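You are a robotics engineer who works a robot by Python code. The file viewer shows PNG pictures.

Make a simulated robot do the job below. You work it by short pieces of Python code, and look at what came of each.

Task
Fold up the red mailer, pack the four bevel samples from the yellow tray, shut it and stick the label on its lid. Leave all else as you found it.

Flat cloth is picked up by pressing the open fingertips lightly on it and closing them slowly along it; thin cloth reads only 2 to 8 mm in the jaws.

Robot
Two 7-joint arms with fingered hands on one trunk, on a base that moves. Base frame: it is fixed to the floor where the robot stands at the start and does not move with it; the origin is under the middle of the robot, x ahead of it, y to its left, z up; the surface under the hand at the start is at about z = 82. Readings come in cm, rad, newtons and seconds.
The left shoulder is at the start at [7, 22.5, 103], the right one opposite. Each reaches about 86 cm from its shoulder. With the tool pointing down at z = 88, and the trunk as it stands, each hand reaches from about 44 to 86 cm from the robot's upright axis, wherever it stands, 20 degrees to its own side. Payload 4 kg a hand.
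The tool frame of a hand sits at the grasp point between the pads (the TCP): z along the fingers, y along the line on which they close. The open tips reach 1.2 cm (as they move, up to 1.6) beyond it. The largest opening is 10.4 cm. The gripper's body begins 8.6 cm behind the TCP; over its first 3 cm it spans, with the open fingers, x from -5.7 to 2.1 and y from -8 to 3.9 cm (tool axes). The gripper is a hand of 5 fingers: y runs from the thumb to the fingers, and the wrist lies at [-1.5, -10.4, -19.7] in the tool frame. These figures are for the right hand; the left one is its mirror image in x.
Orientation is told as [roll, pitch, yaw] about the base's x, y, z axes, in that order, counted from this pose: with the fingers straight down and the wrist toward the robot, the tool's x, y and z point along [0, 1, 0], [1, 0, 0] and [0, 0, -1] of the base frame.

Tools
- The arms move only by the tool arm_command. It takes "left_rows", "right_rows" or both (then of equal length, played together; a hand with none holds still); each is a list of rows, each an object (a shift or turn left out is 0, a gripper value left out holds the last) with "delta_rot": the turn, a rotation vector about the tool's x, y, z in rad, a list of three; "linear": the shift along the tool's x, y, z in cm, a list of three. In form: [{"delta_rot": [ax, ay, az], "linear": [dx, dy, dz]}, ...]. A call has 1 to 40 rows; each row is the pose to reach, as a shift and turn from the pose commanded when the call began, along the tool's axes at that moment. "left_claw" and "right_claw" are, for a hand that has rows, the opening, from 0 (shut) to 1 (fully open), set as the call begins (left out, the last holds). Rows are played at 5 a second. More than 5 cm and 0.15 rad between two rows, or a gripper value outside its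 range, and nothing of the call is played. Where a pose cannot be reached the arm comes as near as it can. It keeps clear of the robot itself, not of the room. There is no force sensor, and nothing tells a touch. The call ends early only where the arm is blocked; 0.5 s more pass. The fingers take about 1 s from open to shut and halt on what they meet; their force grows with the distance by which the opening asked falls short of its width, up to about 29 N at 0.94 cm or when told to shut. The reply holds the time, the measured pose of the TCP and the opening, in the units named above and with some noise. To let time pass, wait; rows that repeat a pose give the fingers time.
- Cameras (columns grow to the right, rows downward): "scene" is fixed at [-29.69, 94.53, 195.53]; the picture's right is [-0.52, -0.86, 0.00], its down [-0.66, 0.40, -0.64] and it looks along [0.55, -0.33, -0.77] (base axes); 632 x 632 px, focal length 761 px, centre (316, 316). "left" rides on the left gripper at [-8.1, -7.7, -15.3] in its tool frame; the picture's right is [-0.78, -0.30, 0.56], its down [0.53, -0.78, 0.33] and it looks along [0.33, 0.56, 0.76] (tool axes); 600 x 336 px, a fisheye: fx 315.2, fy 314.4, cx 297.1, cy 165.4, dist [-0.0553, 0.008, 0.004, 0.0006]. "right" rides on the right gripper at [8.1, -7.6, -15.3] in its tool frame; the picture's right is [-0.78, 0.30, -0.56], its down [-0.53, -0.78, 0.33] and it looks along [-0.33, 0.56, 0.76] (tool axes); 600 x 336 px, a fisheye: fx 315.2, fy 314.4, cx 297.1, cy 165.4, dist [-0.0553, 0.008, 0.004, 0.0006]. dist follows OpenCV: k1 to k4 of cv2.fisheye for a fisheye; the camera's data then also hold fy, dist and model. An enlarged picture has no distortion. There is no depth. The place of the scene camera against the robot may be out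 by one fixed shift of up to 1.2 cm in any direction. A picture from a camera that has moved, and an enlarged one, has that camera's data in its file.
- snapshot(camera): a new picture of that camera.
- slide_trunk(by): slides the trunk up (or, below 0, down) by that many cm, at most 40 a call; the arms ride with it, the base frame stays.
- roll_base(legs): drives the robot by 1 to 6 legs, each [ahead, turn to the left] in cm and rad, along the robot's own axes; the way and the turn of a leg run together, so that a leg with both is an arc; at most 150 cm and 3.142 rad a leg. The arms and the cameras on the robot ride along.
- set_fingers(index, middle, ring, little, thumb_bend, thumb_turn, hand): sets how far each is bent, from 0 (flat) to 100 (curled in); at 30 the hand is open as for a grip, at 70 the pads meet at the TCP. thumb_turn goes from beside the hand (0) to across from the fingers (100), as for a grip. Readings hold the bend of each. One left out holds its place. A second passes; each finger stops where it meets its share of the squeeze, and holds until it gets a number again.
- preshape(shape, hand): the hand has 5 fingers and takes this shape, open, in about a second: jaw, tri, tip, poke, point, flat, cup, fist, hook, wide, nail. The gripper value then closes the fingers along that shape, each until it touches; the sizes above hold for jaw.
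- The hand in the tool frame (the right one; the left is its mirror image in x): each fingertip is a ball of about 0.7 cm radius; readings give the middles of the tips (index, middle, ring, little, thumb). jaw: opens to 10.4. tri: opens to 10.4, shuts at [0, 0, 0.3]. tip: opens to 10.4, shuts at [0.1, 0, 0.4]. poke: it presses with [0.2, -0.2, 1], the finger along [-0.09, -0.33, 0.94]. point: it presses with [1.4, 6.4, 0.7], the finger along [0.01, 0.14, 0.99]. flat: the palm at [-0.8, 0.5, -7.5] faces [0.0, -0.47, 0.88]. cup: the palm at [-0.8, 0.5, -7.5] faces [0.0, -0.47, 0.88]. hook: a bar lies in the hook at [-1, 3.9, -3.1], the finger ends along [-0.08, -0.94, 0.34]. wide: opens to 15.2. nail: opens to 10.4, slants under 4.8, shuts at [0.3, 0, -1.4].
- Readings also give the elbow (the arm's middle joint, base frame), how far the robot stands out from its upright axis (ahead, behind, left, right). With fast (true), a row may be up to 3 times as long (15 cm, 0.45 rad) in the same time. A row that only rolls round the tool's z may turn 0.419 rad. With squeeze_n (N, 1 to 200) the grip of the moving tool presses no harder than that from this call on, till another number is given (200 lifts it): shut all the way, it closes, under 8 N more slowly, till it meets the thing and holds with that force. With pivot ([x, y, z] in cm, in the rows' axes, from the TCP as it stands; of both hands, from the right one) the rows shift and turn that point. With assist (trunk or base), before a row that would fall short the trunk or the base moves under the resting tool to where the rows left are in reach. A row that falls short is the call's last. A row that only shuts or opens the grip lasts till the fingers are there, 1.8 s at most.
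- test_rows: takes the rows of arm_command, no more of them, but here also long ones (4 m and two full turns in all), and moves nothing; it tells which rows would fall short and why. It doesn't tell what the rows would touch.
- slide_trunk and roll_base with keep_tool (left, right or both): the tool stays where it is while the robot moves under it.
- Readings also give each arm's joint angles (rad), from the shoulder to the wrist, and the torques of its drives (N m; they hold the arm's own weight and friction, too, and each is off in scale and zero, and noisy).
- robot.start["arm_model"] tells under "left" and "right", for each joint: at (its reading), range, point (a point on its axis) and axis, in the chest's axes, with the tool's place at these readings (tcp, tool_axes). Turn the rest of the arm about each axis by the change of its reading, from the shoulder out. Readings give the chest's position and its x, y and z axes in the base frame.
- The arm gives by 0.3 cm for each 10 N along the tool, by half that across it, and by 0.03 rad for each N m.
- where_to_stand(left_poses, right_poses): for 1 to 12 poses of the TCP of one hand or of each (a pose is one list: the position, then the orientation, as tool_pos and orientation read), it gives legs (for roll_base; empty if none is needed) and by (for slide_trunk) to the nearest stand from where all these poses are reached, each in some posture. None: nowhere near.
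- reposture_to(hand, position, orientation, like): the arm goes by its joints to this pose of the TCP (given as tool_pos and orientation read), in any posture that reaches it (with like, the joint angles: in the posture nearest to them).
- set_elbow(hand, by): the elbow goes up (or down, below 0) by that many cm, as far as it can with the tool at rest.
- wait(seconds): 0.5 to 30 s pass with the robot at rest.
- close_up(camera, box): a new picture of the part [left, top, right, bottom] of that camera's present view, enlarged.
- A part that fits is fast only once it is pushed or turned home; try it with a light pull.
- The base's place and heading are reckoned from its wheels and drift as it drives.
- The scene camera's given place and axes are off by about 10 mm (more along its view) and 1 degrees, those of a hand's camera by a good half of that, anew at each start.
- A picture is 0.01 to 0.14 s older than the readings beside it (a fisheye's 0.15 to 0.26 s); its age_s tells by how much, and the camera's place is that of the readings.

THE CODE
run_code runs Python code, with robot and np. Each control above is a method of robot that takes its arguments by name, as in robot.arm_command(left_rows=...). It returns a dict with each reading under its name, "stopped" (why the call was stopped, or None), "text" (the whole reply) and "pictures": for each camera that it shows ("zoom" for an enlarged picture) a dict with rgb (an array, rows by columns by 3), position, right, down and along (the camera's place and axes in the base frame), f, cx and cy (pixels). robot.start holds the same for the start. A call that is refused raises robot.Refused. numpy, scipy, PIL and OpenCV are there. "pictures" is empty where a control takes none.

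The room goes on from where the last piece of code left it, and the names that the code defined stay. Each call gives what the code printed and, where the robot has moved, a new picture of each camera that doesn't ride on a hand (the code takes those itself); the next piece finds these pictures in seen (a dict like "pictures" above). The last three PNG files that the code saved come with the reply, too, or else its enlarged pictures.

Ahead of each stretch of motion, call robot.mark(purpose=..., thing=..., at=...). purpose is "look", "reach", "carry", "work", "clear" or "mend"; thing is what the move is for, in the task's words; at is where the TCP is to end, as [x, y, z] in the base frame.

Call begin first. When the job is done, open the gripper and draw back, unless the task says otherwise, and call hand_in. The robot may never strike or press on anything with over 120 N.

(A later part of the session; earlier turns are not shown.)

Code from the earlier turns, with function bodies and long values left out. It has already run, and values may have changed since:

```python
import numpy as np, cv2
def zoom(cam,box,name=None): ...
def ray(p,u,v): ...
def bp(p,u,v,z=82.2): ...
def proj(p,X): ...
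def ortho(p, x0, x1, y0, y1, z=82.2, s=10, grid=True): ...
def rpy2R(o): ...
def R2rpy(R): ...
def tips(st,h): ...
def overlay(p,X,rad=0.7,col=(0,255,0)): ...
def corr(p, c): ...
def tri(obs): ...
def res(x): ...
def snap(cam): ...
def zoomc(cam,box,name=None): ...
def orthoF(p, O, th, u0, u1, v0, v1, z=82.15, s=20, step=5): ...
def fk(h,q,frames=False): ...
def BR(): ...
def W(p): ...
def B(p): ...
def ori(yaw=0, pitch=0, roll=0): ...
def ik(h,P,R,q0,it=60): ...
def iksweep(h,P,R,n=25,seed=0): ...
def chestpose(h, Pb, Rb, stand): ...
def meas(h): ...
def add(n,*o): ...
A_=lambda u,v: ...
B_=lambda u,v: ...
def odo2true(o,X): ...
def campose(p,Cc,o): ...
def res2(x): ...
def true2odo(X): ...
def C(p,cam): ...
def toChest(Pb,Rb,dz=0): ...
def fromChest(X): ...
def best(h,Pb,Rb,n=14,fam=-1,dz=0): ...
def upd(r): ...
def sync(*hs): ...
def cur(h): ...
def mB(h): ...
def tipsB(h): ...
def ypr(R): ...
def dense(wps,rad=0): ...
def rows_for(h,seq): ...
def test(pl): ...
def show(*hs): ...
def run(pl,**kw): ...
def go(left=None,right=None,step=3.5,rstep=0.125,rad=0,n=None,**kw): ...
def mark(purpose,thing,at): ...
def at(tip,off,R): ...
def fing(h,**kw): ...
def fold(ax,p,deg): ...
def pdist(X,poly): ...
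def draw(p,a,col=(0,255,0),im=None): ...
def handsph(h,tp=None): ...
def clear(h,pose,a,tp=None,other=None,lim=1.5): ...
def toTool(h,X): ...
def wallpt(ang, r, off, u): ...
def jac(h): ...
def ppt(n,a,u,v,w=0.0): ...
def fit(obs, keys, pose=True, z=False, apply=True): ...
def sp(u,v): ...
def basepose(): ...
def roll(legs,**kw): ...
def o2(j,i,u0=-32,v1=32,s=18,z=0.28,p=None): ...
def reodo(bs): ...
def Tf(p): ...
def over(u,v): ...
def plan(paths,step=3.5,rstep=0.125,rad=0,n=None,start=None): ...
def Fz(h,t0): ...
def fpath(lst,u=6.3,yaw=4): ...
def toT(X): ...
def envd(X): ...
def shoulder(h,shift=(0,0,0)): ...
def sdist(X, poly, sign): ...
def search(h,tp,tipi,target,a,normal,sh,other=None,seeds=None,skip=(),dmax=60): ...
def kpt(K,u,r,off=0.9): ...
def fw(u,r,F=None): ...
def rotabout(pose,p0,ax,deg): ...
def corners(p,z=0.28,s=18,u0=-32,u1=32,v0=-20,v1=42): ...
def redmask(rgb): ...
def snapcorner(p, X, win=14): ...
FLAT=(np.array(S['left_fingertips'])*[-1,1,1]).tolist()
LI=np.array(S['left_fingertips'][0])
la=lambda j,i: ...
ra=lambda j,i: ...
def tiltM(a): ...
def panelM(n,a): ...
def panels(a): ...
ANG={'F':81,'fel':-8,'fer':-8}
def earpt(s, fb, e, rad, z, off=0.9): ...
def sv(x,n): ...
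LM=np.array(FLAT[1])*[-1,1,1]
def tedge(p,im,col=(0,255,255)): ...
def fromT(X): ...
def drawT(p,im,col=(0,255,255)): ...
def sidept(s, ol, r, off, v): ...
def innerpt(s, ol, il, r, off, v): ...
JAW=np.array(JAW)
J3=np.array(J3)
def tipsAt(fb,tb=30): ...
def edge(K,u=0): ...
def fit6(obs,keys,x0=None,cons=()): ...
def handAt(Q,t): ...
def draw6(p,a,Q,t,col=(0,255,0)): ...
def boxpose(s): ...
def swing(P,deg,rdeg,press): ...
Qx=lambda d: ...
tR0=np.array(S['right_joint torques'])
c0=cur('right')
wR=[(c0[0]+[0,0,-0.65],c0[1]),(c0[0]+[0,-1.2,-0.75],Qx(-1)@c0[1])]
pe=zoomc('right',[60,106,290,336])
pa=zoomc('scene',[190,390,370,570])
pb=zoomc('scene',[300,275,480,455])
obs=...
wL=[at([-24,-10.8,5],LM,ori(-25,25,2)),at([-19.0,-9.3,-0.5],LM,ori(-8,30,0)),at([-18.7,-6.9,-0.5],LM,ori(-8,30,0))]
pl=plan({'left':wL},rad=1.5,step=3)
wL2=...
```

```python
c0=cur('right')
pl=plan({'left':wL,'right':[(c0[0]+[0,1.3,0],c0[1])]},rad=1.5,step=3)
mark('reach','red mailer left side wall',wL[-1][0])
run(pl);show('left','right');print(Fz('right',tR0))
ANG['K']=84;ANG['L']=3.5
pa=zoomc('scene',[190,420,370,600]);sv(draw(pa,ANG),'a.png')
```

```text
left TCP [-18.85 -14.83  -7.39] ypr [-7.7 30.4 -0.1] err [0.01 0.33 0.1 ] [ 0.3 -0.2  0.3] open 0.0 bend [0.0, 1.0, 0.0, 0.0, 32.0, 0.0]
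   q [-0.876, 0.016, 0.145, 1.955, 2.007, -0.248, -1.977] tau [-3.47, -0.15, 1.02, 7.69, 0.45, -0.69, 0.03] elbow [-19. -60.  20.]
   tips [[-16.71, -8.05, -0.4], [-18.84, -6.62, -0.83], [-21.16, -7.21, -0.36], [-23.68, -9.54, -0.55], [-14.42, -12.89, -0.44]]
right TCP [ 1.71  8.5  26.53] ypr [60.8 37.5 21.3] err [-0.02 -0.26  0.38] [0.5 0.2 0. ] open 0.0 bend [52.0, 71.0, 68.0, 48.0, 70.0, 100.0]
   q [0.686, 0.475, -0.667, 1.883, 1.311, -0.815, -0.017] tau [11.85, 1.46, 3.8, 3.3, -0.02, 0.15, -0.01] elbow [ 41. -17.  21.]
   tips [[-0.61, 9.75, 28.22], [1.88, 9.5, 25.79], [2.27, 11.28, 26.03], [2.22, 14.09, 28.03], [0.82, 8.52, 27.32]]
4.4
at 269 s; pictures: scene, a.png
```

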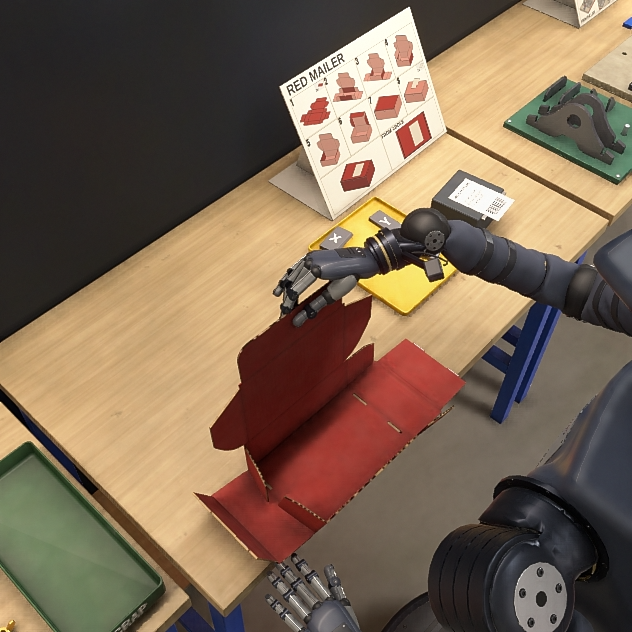

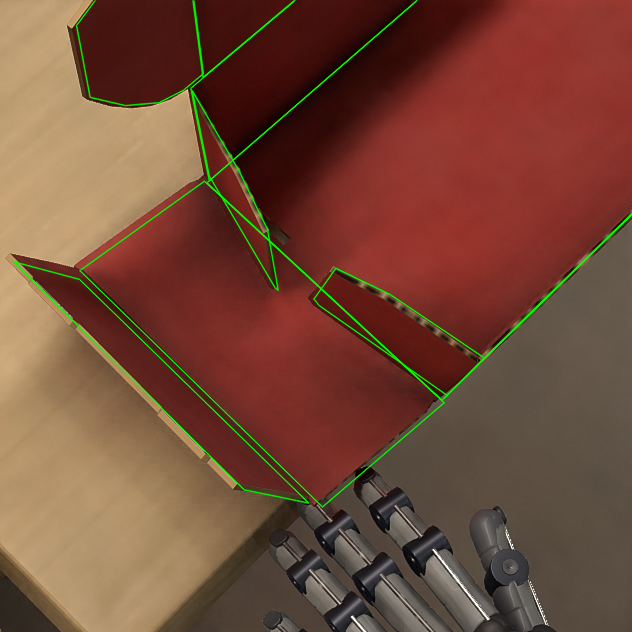

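```python
c0=cur('right')
go(right=[(c0[0]+[0,0,-0.15],c0[1])],left=[at([-18.7,-6.85,1.2],LM,ori(-9,31,1))],n=3) if mark('work','red mailer left side wall',wL2[-1][0]) is None else None
wL2=[at(sidept(-1,ol,6.2,-0.88,v),LI,ori(yw,30,8)) for ol,v,yw in[(30,-6.6,-17),(50,-6.2,-28)]]
go(left=wL2,step=1.2)
ANG['ol']=50
pa=zoomc('scene',[190,400,370,580]);sv(draw(pa,ANG),'a.png')
pe=zoomc('right',[60,106,290,336]);sv(draw(pe,ANG),'c.png')
show('left','right')
```

```text
left TCP [-21.76 -11.35  -2.2 ] ypr [-27.9  30.    8.1] err [0.08 0.18 0.1 ] [0.1 0.1 0.1] open 9.6 bend [1.0, 0.0, 0.0, 0.0, 32.0, 0.0]
   q [-0.869, 0.541, 0.084, 2.059, 1.984, -0.192, -1.775] tau [-2.78, 3.28, 2.89, 7.27, 0.42, -0.56, 0.05] elbow [-36. -55.  24.]
   tips [[-16.62, -6.03, 4.43], [-17.98, -4.04, 5.0], [-20.36, -3.85, 5.18], [-23.53, -5.16, 5.33], [-16.07, -11.47, 4.07]]
right TCP [ 1.79  8.77 26.49] ypr [60.8 37.7 21.2] err [0.05 0.01 0.49] [ 0.6  0.4 -0.1] open 0.05 bend [52.0, 71.0, 68.0, 48.0, 70.0, 100.0]
   q [0.682, 0.475, -0.665, 1.88, 1.314, -0.81, -0.024] tau [11.41, 1.19, 2.38, 2.53, 0.08, -0.28, -0.08] elbow [ 42. -17.  21.]
   tips [[-0.54, 10.13, 28.17], [1.95, 9.77, 25.75], [2.36, 11.55, 26.0], [2.31, 14.35, 28.0], [0.84, 8.76, 27.34]]
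at 272 s; pictures: scene, a.png, c.png
```

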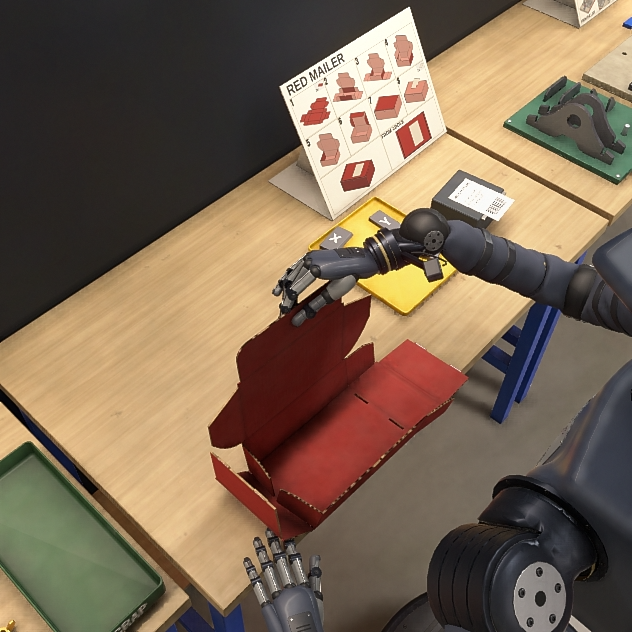

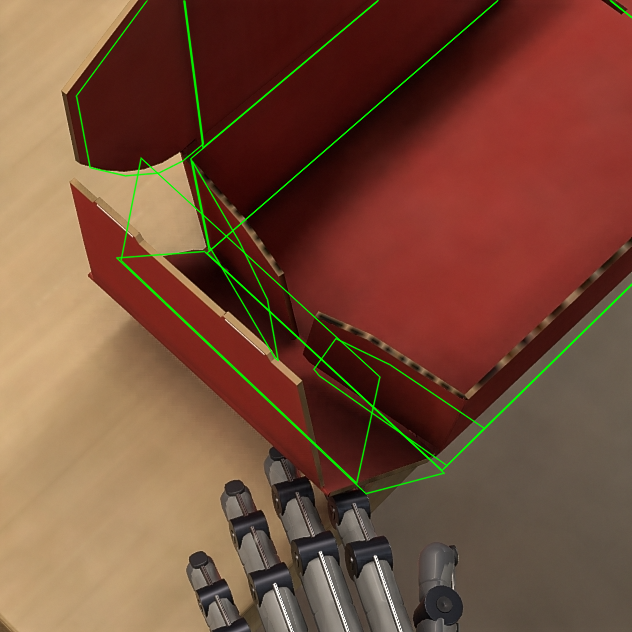

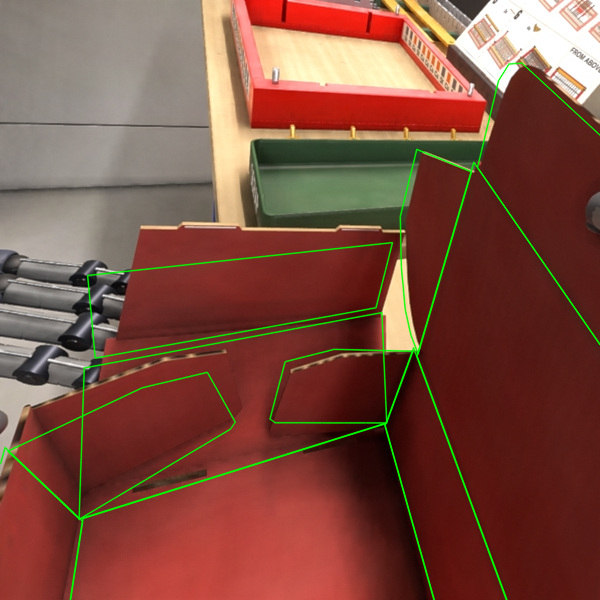

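```python
def envclr(h,P,tp=None):
    nm,c,r=handsph(h,tp);d=envd(P[0]+c@P[1].T)-r;i=d.argmin();return nm[i],round(float(d[i]),1)
wL=[at([-17.0,-2.0,4.0],LM,ori(-48,26,4)),at([-15.7,1.0,3.8],LM,ori(-68,22,0)),at([-14.3,1.3,4.3],LM,ori(-72,22,0))]
pl=plan({'left':wL},step=1.5,rad=1)
print([envclr('left',p,FLAT) for p in pl['left']]);print(test(pl)[:40])
mark('work','red mailer left side wall',wL[-1][0])
run(pl)
ANG['ol']=72
pa=zoomc('scene',[190,400,370,580]);sv(draw(pa,ANG),'a.png')
pe=zoomc('right',[60,106,290,336]);sv(draw(pe,ANG),'c.png')
show('left','right')
```

```text
[('indexT', 3.6), ('indexT', 3.4), ('indexT', 3.3), ('indexT', 3.1), ('indexT', 3.1), ('indexT', 3.1), ('indexT', 3.1), ('indexT', 3.2), ('palm', 3.1), ('palm', 3.1)]
every row is in reach
left fingertips at
left TCP [-23.12  -2.48  -1.37] ypr [-71.5  21.7   0.3] err [-0.47 -0.02  0.11] [0.2 0.4 0.5] open 0.0 bend [2.0, 4.0, 0.0, 0.0, 32.0, 0.0]
   q [-0.106, 0.949, -0.276, 1.611, 2.011, -0.949, -1.571] tau [6.86, 7.54, 5.54, 6.65, 1.8, -0.08, 0.11] elbow [-45. -36.  23.]
   tips [[-15.33, -1.08, 4.02], [-15.07, 1.37, 3.81], [-16.36, 3.22, 4.5], [-19.55, 4.46, 4.74], [-18.44, -5.33, 5.09]]
right TCP [ 1.81  8.77 26.52] ypr [60.9 37.7 21.2] err [0.08 0.01 0.52] [ 0.6  0.4 -0. ] open 0.05 bend [52.0, 71.0, 68.0, 48.0, 70.0, 100.0]
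   q [0.682, 0.475, -0.665, 1.878, 1.316, -0.812, -0.028] tau [10.81, 1.51, 2.35, 3.38, 0.34, -0.15, 0.01] elbow [ 41. -17.  21.]
   tips [[-0.52, 10.13, 28.2], [1.98, 9.78, 25.78], [2.38, 11.56, 26.03], [2.33, 14.35, 28.03], [0.86, 8.77, 27.37]]
at 275 s; pictures: scene, a.png, c.png
```

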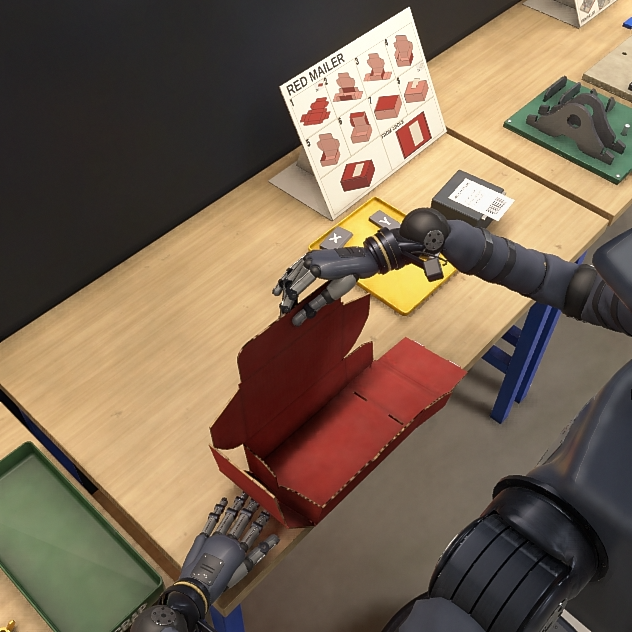

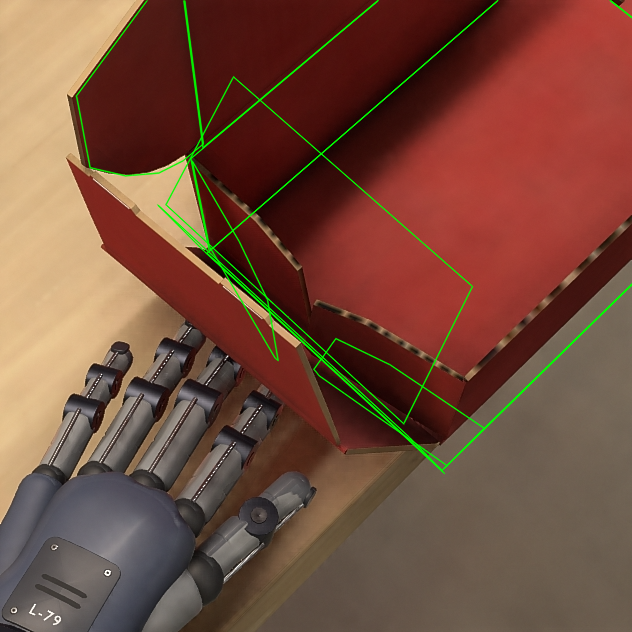

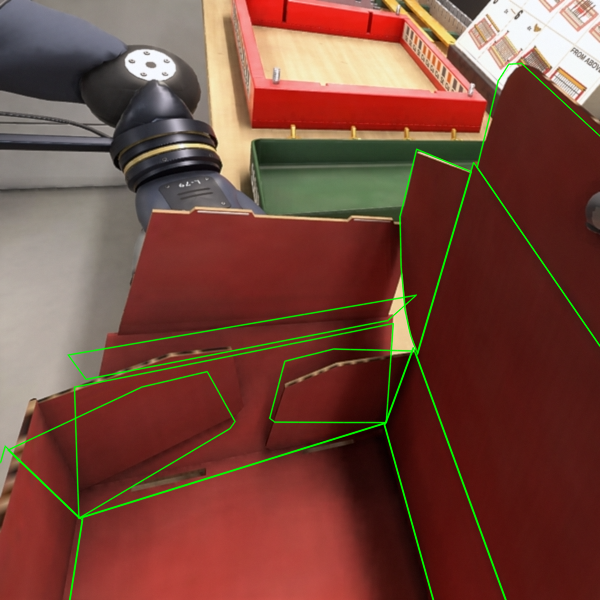

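```python
wL=[at([-18.0,2.5,2.6],LM,ori(-72,22,0))]
pl=plan({'left':wL},step=1.0)
print([envclr('left',p,FLAT) for p in pl['left']])
mark('mend','red mailer left side wall',wL[-1][0])
run(pl)
ANG['ol']=30
pa=zoomc('scene',[190,400,370,580]);sv(draw(pa,ANG),'a.png')
pe=zoomc('right',[60,106,290,336]);sv(draw(pe,ANG),'c.png')
pl_=snap('left');sv(draw(pl_,ANG),'b.png')
show('left','right')
```

```text
[('palm', 2.9), ('palm', 2.5), ('palm', 1.9), ('palm', 1.5), ('palm', 0.9), ('palm', 0.5), ('palm', 0.3)]
left TCP [-26.46  -1.15  -2.97] ypr [-71.7  22.1   0.1] err [-0.11  0.1   0.21] [ 0.1 -0.   0.3] open 0.0 bend [1.0, 0.0, 0.0, 0.0, 32.0, 0.0]
   q [-0.042, 0.911, -0.264, 1.438, 2.044, -1.065, -1.674] tau [6.9, 9.95, 5.62, 4.62, 1.2, -0.14, 0.13] elbow [-44. -34.  22.]
   tips [[-18.73, 0.2, 2.45], [-18.03, 2.8, 3.13], [-19.72, 4.53, 2.95], [-22.92, 5.78, 3.16], [-21.83, -4.01, 3.53]]
right TCP [ 1.73  8.68 26.48] ypr [60.8 37.6 21.2] err [-0.   -0.08  0.48] [ 0.6  0.3 -0.1] open 0.05 bend [52.0, 71.0, 68.0, 48.0, 70.0, 100.0]
   q [0.682, 0.475, -0.665, 1.878, 1.318, -0.812, -0.026] tau [11.2, 1.8, 2.29, 2.5, -0.03, -0.24, -0.13] elbow [ 41. -17.  21.]
   tips [[-0.6, 10.04, 28.15], [1.9, 9.68, 25.74], [2.3, 11.46, 25.99], [2.25, 14.26, 27.99], [0.84, 8.62, 27.37]]
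at 277 s; pictures: scene, a.png, c.png, b.png
```

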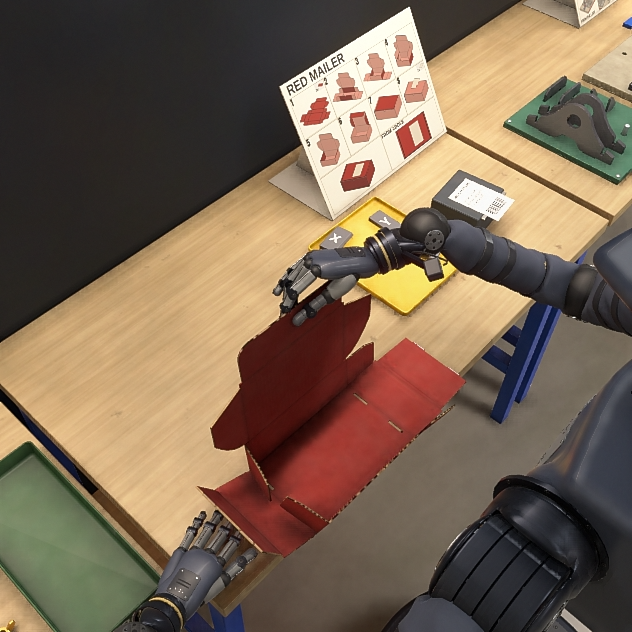

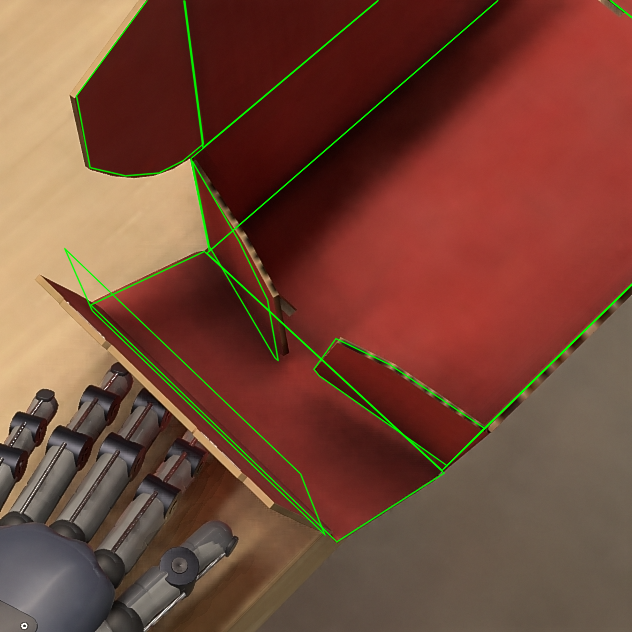

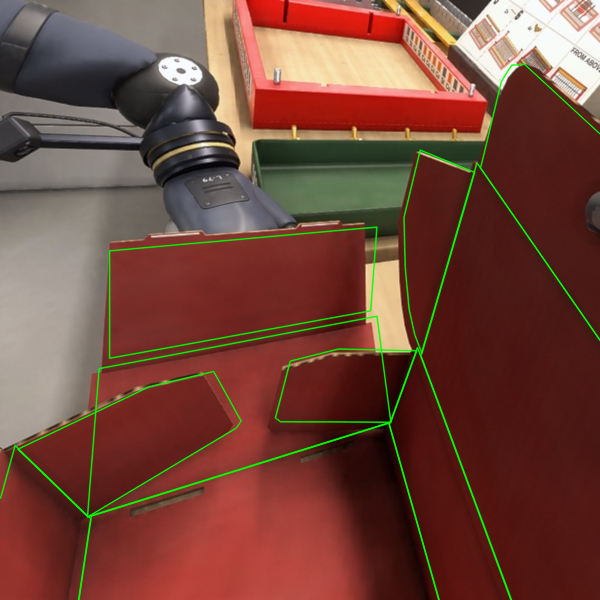

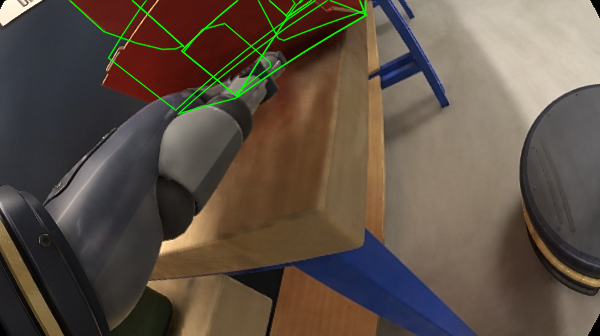

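```python
ANG['il']=42
c0=cur('right')
wL=[at(sidept(-1,ol,6.0,-0.9,3.0),LM,ori(-74,19,0)) for ol in(38,48,62)]
pl=plan({'left':wL,'right':[(c0[0]+[0,1.2,-0.08],Qx(-1.5)@c0[1])]*3},step=0.9)
print([envclr('left',p,FLAT) for p in pl['left']])
pl['right']=[(c0[0]+np.array([0,1.2,-0.08])*min(1,(i+1)/2),Qx(-1.5*min(1,(i+1)/2))@c0[1]) for i in range(len(pl['left']))]
mark('work','red mailer left side wall',wL[-1][0])
run(pl)
ANG['ol']=62;ANG['K']=82
pa=zoomc('scene',[190,400,370,580]);sv(draw(pa,ANG),'a.png')
pe=zoomc('right',[60,106,290,336]);sv(draw(pe,ANG),'c.png')
show('left','right')
```

```text
[('palm', 0.5), ('palm', 1.1), ('palm', 1.8), ('palm', 2.5), ('palm', 3.0), ('palm', 3.4), ('palm', 3.6)]
left TCP [-24.64  -0.43  -0.06] ypr [-73.6  18.9   0.2] err [-0.25  0.11  0.22] [0.2 0.2 0.4] open 0.0 bend [1.0, 0.0, 0.0, 0.0, 32.0, 0.0]
   q [0.01, 0.977, -0.325, 1.567, 1.981, -1.019, -1.522] tau [6.89, 9.03, 5.98, 4.27, 1.25, -0.15, 0.04] elbow [-45. -33.  24.]
   tips [[-16.43, 0.85, 4.95], [-15.86, 3.33, 5.79], [-17.42, 5.11, 5.4], [-20.55, 6.47, 5.76], [-19.77, -3.34, 6.23]]
right TCP [ 1.74  9.91 26.36] ypr [60.5 36.5 22.7] err [ 0.01 -0.06  0.44] [0.3 0.1 0.1] open 0.05 bend [52.0, 71.0, 68.0, 48.0, 70.0, 100.0]
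   q [0.712, 0.457, -0.668, 1.824, 1.346, -0.833, -0.037] tau [12.08, 1.06, 3.67, 3.27, 0.18, 0.11, -0.06] elbow [ 41. -16.  22.]
   tips [[-0.6, 11.31, 27.98], [1.91, 10.89, 25.59], [2.3, 12.67, 25.79], [2.24, 15.53, 27.7], [0.84, 9.87, 27.25]]
at 279 s; pictures: scene, a.png, c.png
```

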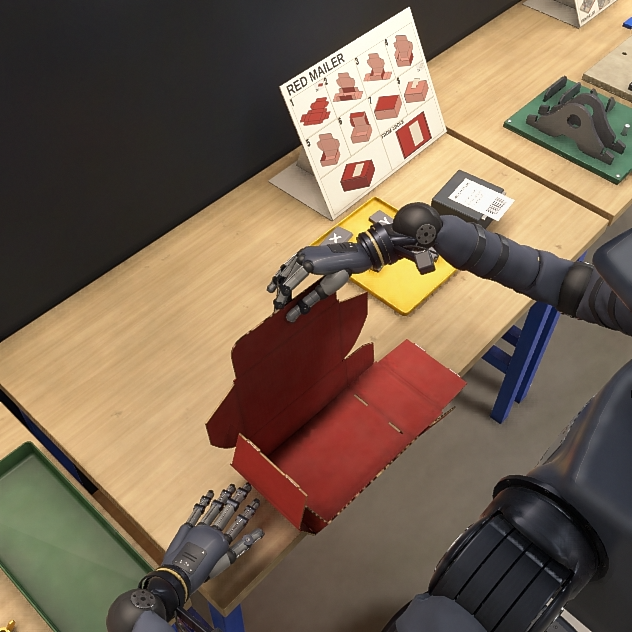

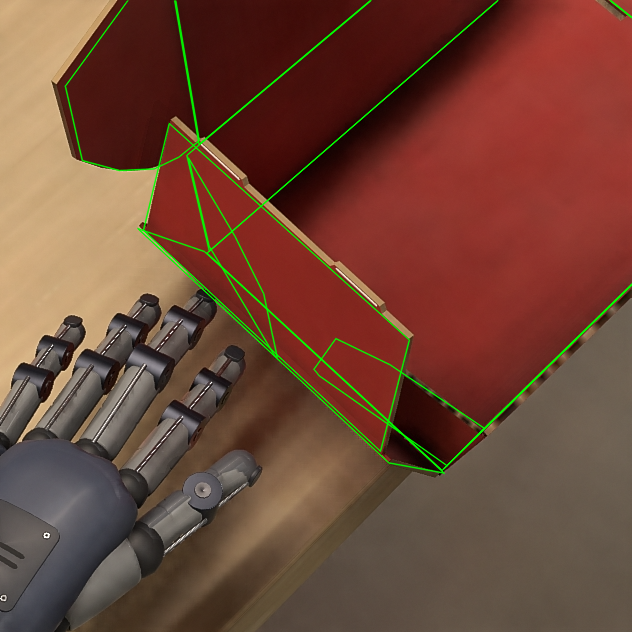

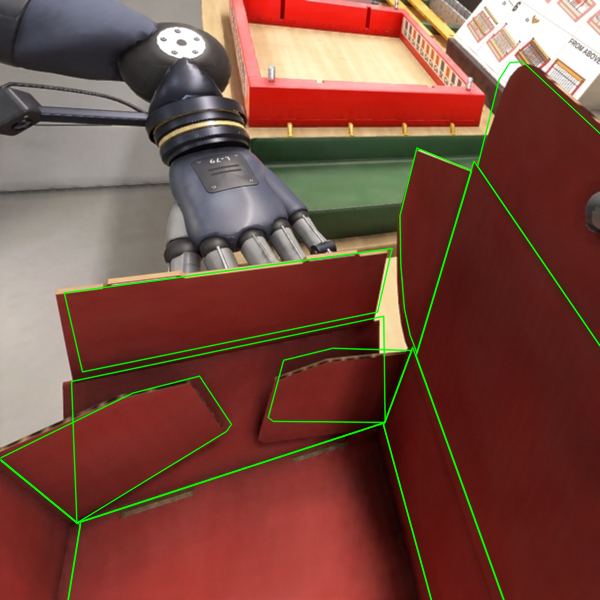

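```python
c0=cur('right')
wL=[at(sidept(-1,ol,6.0,-0.8,2.7),LM,ori(-76,19,0)) for ol in(72,82,94)]
pl=plan({'left':wL},step=0.7);n=len(pl['left'])
pl['right']=[(c0[0]+np.array([0,-2.2,0.08])*(i+1)/n,Qx(1.5*(i+1)/n)@c0[1]) for i in range(n)]
mark('work','red mailer left side wall',wL[-1][0])
run(pl)
ANG['ol']=91;ANG['K']=86;ANG['fel']=91;ANG['kel']=91
pa=zoomc('scene',[190,400,370,580]);sv(draw(pa,ANG),'a.png')
pe=zoomc('right',[60,106,290,336]);sv(pe['rgb'],'c.png')
pl_=snap('left');sv(draw(pl_,ANG),'b.png')
show('left','right')
```

```text
left TCP [-21.51  -0.48   1.02] ypr [-75.5  19.5   0.1] err [-0.23  0.05  0.13] [ 0.2 -0.5  0.5] open 0.0 bend [1.0, 1.0, 0.0, 0.0, 32.0, 0.0]
   q [0.042, 0.962, -0.358, 1.635, 1.937, -1.007, -1.45] tau [7.31, 6.77, 4.94, 5.96, 1.59, -0.23, -0.05] elbow [-45. -32.  24.]
   tips [[-13.31, 0.52, 6.12], [-12.71, 2.8, 6.29], [-14.16, 4.81, 6.56], [-17.26, 6.27, 6.89], [-16.81, -3.56, 7.36]]
right TCP [ 1.83  7.73 26.55] ypr [60.8 37.6 21.5] err [ 0.1  -0.04  0.55] [ 0.4  0.4 -0. ] open 0.05 bend [52.0, 71.0, 68.0, 48.0, 70.0, 100.0]
   q [0.667, 0.489, -0.663, 1.916, 1.299, -0.81, 0.003] tau [11.28, 1.06, 1.84, 2.92, 0.38, -0.1, 0.05] elbow [ 42. -18.  21.]
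   tips [[-0.5, 9.09, 28.22], [2.0, 8.73, 25.81], [2.4, 10.51, 26.05], [2.35, 13.31, 28.04], [0.94, 7.67, 27.44]]
at 281 s; pictures: scene, a.png, c.png, b.png
```

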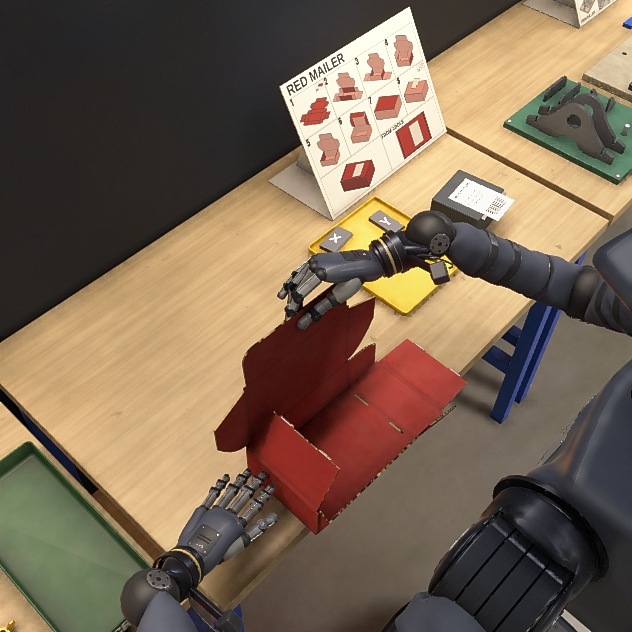

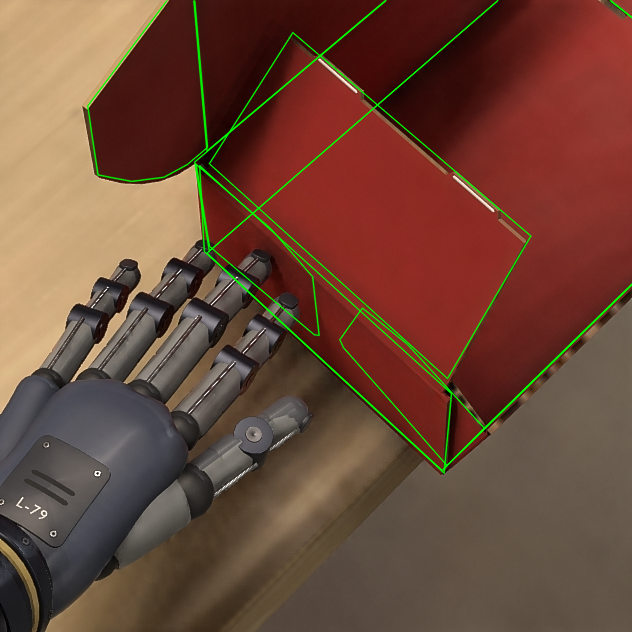

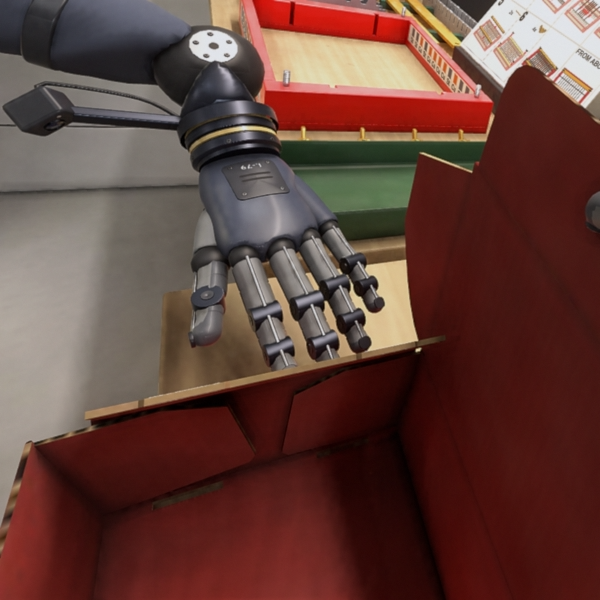

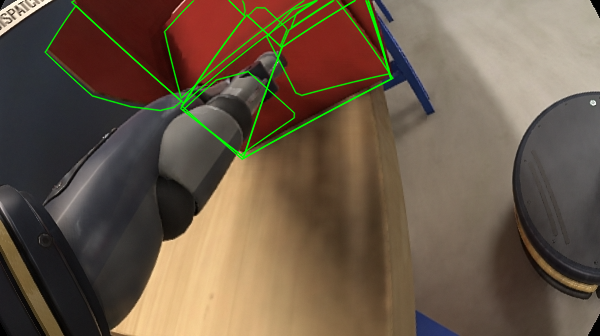

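```python
def tipsClaw(c):  # tip table for a jaw opening (right-hand coords)
    f=(1-c)/(1-0.36);return JAW+(J3-JAW)*f
TP=tipsClaw(0.43);print(TP.round(2))
mir=np.array([-1,1,1]);LMf=TP[1]*mir;LTh=TP[4]*mir
def rollpose(thumb_z,pitch,v=-0.5,u=-12.95,yaw=-88): return at([u,v,thumb_z],LTh,ori(yaw,pitch,0))
Ppre=(np.array([-23.5,-0.6,12.0]),ori(-85,40,0))
PA=at([-18.3,0.6,10.3],LMf,ori(-87,42,0));PB=at([-12.6,0.6,10.6],LMf,ori(-88,42,0))
seq=[PA,PB,rollpose(5.7,38),rollpose(5.0,27),rollpose(4.4,10),rollpose(4.6,-5)]
for P in seq: print(P[0].round(1),(P[0]+(TP*mir)@P[1].T)[[1,4]].round(1).tolist(),envclr('left',P,TP))
wL=[at([-17.5,2.3,7.0],LM,ori(-77,20,0)),at([-20.5,1.5,13.0],LM,ori(-80,28,0)),Ppre]
pl=plan({'left':wL},step=2.5,rad=1.5);print([envclr('left',p,FLAT) for p in pl['left']]);print(test(pl)[:40])
pl2=plan({'left':wL+seq},step=3);print(test(pl2)[:300])
```

```text
[[ 0.6   2.86  0.43]
 [-1.1   2.91  0.44]
 [-2.71  2.96  0.09]
 [-4.25  3.11 -1.23]
 [-0.01 -2.92  0.35]]
[-20.7  -0.6   8.7] [[-18.3, 0.6, 10.3], [-22.6, -0.7, 6.5]] ('thumbT', 5.8)
[-15.   -0.6   9. ] [[-12.6, 0.6, 10.6], [-17.0, -0.6, 6.8]] ('thumbT', 6.1)
[-10.9  -0.4   7.8] [[-8.3, 0.8, 9.2], [-13.0, -0.5, 5.7]] ('thumbT', 5.0)
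[-10.5  -0.4   6.6] [[-7.8, 0.8, 7.6], [-13.0, -0.5, 5.0]] ('thumbT', 4.3)
[-10.1  -0.4   5.3] [[-7.2, 0.8, 5.3], [-13.0, -0.5, 4.4]] ('thumbT', 3.7)
[-10.   -0.4   4.7] [[-7.2, 0.8, 4.0], [-13.0, -0.5, 4.6]] ('middleT', 3.3)
[('wrist', 4.9), ('wrist', 5.1), ('thumb', 5.3), ('thumb', 6.6), ('wrist', 8.1), ('wrist', 9.1), ('wrist', 9.9), ('wrist', 10.6), ('wrist', 10.8)]
every row is in reach
left fingertips at
every row is in reach
left fingertips at the last pose, as now bent (base frame): [[22.4, 58.8, 87.9], [24.7, 58.4, 87.5], [26.7, 59.8, 88.2], [28.1, 62.5, 89.6], [18.4, 61.2, 90.8]]
at 281 s; pictures: scene
```

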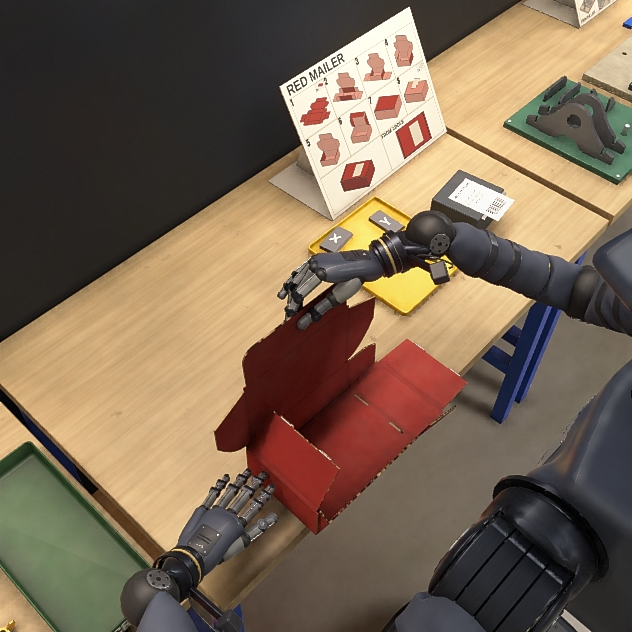

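```python
mark('reach','red mailer left inner wall',PA[0])
run(pl)
upd(robot.preshape(shape='jaw',hand='left'))
ANG['ol']=52;ANG['il']=44;ANG['fel']=78;ANG['kel']=75
pa=zoomc('scene',[190,400,370,580]);sv(draw(pa,ANG),'a.png')
pe=zoomc('right',[60,106,290,336]);sv(draw(pe,ANG),'c.png')
pl_=snap('left');sv(draw(pl_,ANG),'b.png')
show('left','right')
```

```text
left TCP [-23.68  -0.46  12.09] ypr [-84.6  39.6   0.2] err [-0.18  0.14  0.09] [0.1 0.4 0.4] open 9.84 bend [30.0, 28.0, 29.0, 28.0, 34.0, 92.0]
   q [0.079, 0.976, -0.173, 1.518, 2.332, -1.382, -1.627] tau [8.37, 10.78, 6.04, 3.63, 1.19, -0.11, 0.07] elbow [-45. -31.  25.]
   tips [[-18.81, -0.68, 15.67], [-18.7, 1.02, 15.71], [-19.31, 2.68, 15.97], [-20.89, 4.17, 17.32], [-27.35, -1.67, 8.39]]
right TCP [ 1.78  7.7  26.5 ] ypr [60.7 37.6 21.6] err [ 0.05 -0.06  0.5 ] [ 0.2  0.5 -0.2] open 0.05 bend [52.0, 71.0, 68.0, 48.0, 70.0, 100.0]
   q [0.667, 0.487, -0.665, 1.918, 1.297, -0.812, 0.007] tau [10.82, 1.57, 2.82, 2.96, 0.01, -0.06, -0.03] elbow [ 42. -17.  21.]
   tips [[-0.55, 9.07, 28.17], [1.95, 8.7, 25.75], [2.35, 10.48, 25.99], [2.31, 13.29, 27.97], [0.89, 7.64, 27.39]]
at 285 s; pictures: scene, a.png, c.png, b.png
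```

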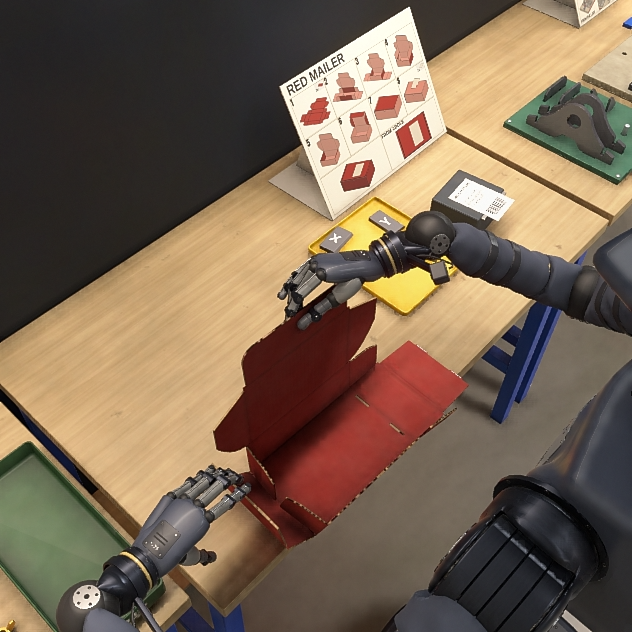

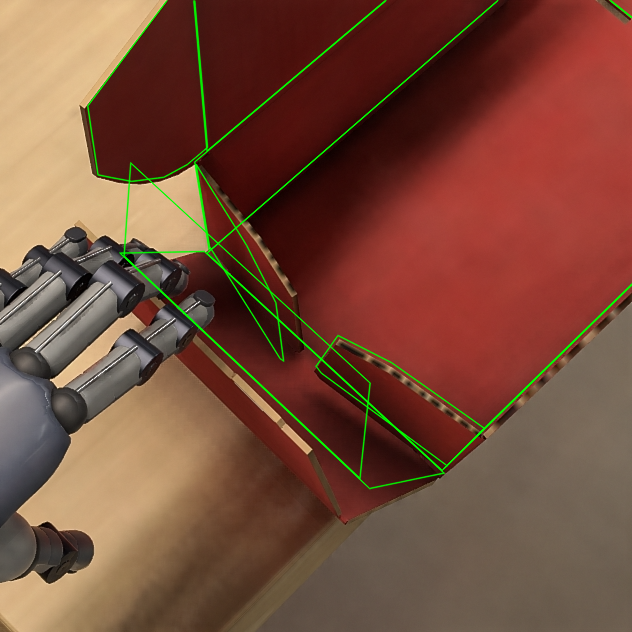

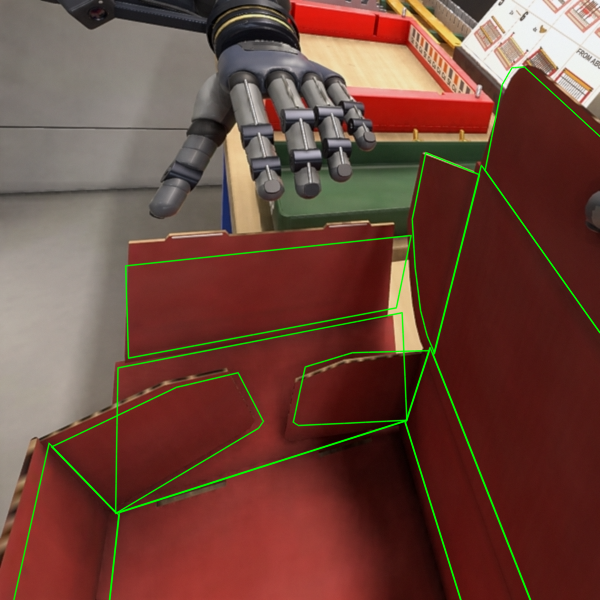

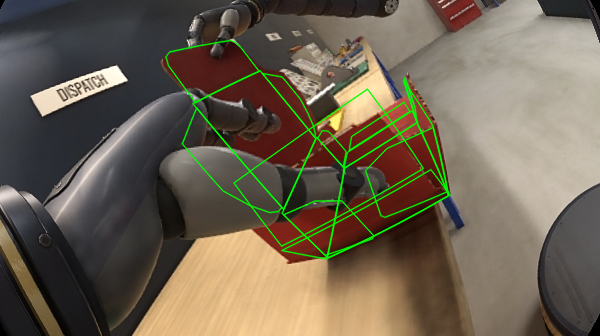

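```python
wL=[at([-22.0,0.8,13.0],LMf,ori(-86,41,0)),at([-21.0,0.7,9.2],LMf,ori(-87,42,0)),at([-16.3,0.6,10.2],LMf,ori(-87,42,0)),PB]
pl=plan({'left':wL},step=1.6,rad=1.0);print([envclr('left',p,TP) for p in pl['left']])
mark('work','red mailer left inner wall',seq[2][0])
run(pl,left_claw=0.43)
ANG['ol']=76;ANG['il']=60
pa=zoomc('scene',[190,400,370,580]);sv(draw(pa,ANG),'a.png')
pe=zoomc('right',[60,106,290,336]);sv(pe['rgb'],'c.png')
pl_=snap('left');sv(draw(pl_,ANG),'b.png')
show('left','right')
```

```text
[('thumbT', 8.2), ('thumbT', 7.2), ('thumb', 6.3), ('thumbT', 5.2), ('thumbT', 4.9), ('thumbT', 5.2), ('thumbT', 5.5), ('thumbT', 5.7), ('thumbT', 5.9), ('thumbT', 6.0), ('thumbT', 6.1)]
left TCP [-15.1   -0.42   9.15] ypr [-87.7  42.1   0.4] err [-0.08  0.17  0.17] [ 0.4 -0.   0.3] open 4.39 bend [52.0, 53.0, 52.0, 53.0, 52.0, 100.0]
   q [0.141, 0.826, -0.312, 1.567, 2.227, -1.288, -1.618] tau [8.75, 8.09, 5.19, 4.63, 1.17, 0.03, 0.01] elbow [-42. -30.  21.]
   tips [[-12.67, -0.97, 10.87], [-12.72, 0.8, 10.81], [-12.87, 2.44, 11.29], [-13.69, 3.98, 12.23], [-17.26, -0.57, 6.86]]
right TCP [ 1.78  7.7  26.49] ypr [60.8 37.6 21.6] err [ 0.05 -0.06  0.49] [ 0.3  0.5 -0.1] open 0.04 bend [52.0, 71.0, 68.0, 48.0, 70.0, 100.0]
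   q [0.665, 0.487, -0.665, 1.916, 1.297, -0.808, 0.005] tau [10.81, 1.44, 2.57, 2.76, 0.09, 0.1, -0.09] elbow [ 42. -17.  21.]
   tips [[-0.55, 9.07, 28.16], [1.95, 8.7, 25.74], [2.35, 10.48, 25.98], [2.31, 13.29, 27.97], [0.88, 7.72, 27.45]]
at 288 s; pictures: scene, a.png, c.png, b.png
```

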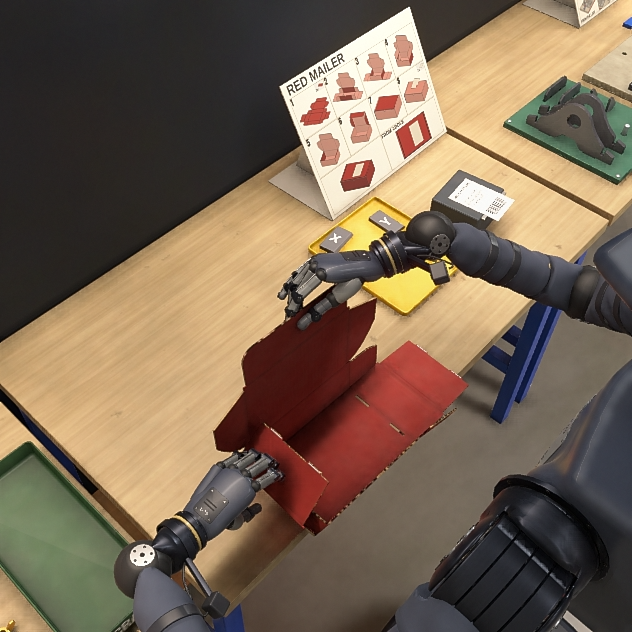

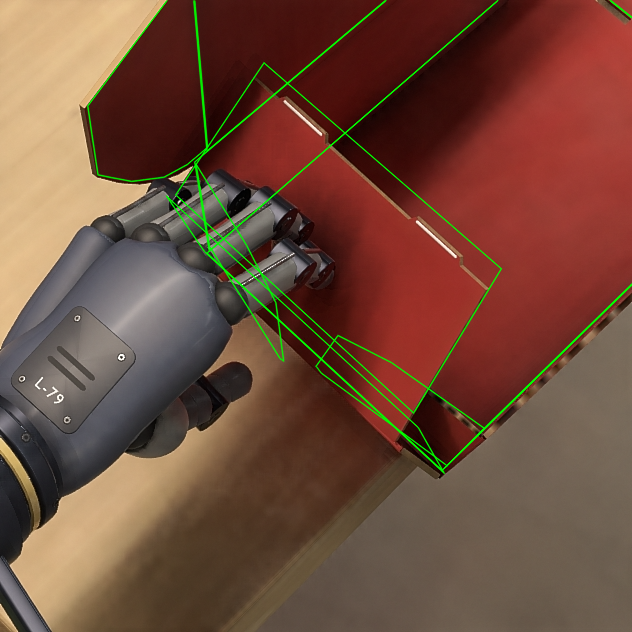

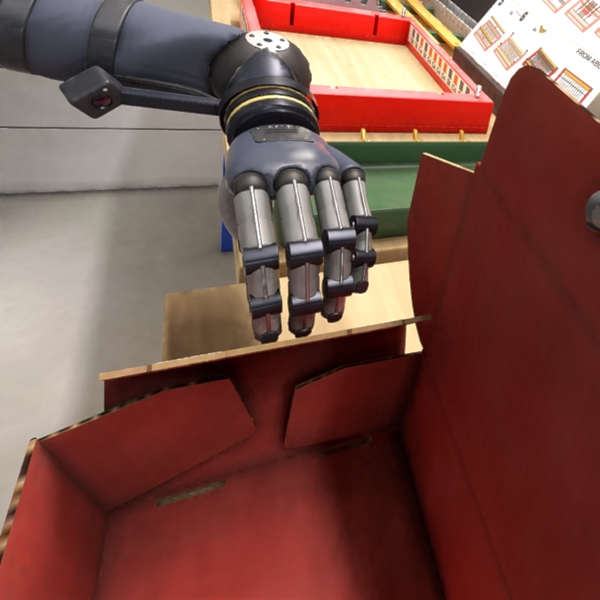

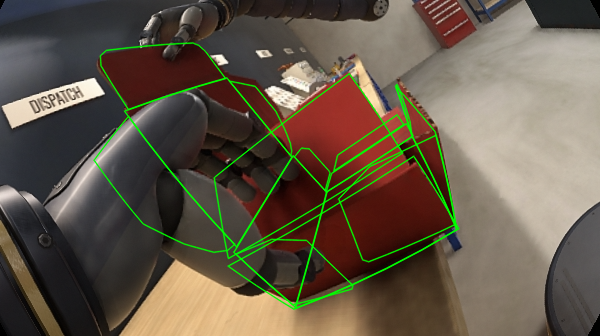

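```python
pl=plan({'left':[rollpose(5.9,40,u=-13.6),rollpose(5.5,34),rollpose(5.0,27)]},step=0.9,rstep=0.06)
run(pl)
ANG['ol']=89;ANG['il']=105;ANG['fel']=92;ANG['kel']=92
pa=zoomc('scene',[190,400,370,580]);sv(draw(pa,ANG),'a.png')
pe=zoomc('right',[60,106,290,336]);sv(pe['rgb'],'c.png')
pl_=snap('left');sv(pl_['rgb'],'b.png')
show('left','right')
```

```text
left TCP [-10.59  -0.37   7.38] ypr [-88.   27.7   0.7] err [-0.08  0.05  0.74] [ 0.7 -0.7  0. ] open 4.55 bend [53.0, 53.0, 52.0, 53.0, 52.0, 100.0]
   q [0.253, 0.841, -0.496, 1.735, 1.936, -1.101, -1.361] tau [5.63, 7.03, 2.28, 2.09, -1.08, 0.24, 0.01] elbow [-42. -28.  22.]
   tips [[-7.91, -0.87, 8.46], [-7.86, 0.84, 8.49], [-7.95, 2.56, 8.78], [-8.45, 4.04, 9.99], [-13.25, -0.52, 5.7]]
right TCP [ 1.76  7.57 26.52] ypr [60.9 37.6 21.6] err [ 0.03 -0.19  0.52] [ 0.3  0.5 -0. ] open 0.0 bend [52.0, 71.0, 68.0, 48.0, 70.0, 100.0]
   q [0.665, 0.487, -0.665, 1.916, 1.297, -0.808, 0.003] tau [11.06, 1.85, 3.21, 3.58, 0.16, 0.14, 0.0] elbow [ 42. -17.  21.]
   tips [[-0.57, 8.93, 28.19], [1.93, 8.57, 25.77], [2.33, 10.35, 26.01], [2.28, 13.16, 28.0], [0.87, 7.59, 27.48]]
at 290 s; pictures: scene, a.png, c.png, b.png
```

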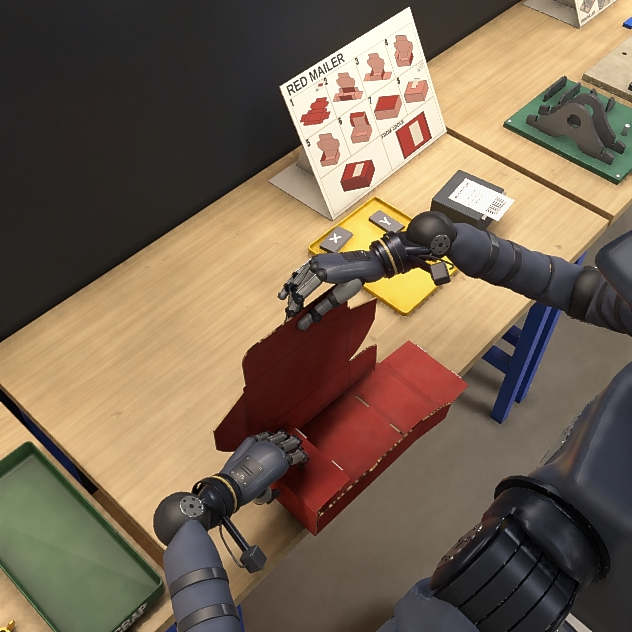

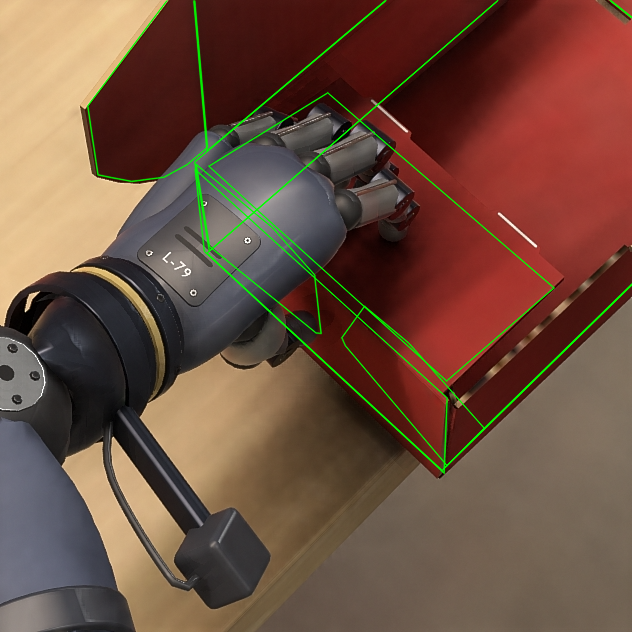

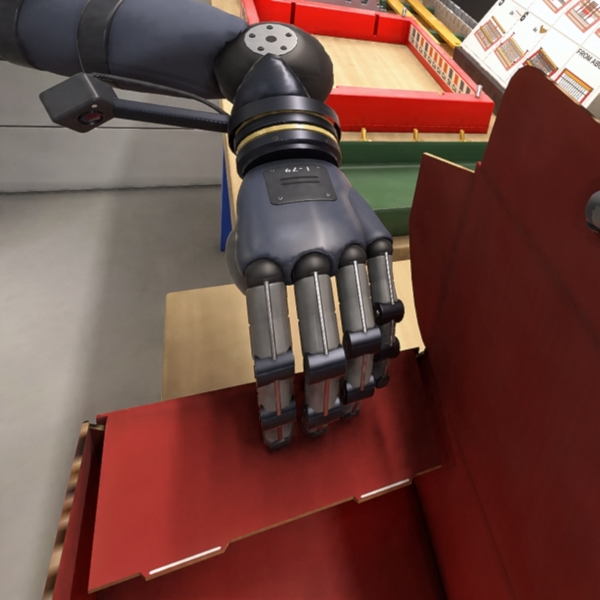

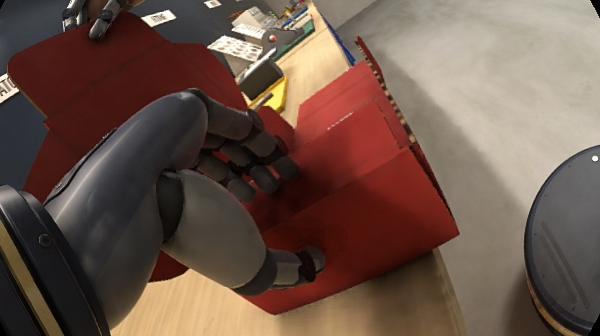

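```python
pe=zoomc('right',[70,240,166,336]);sv(pe['rgb'],'a.png')
pf=zoomc('left',[340,80,470,210]);sv(pf['rgb'],'b.png')
pg=zoomc('scene',[290,455,370,535]);sv(pg['rgb'],'c.png')
```

```text
at 290 s; pictures: a.png, b.png, c.png
```

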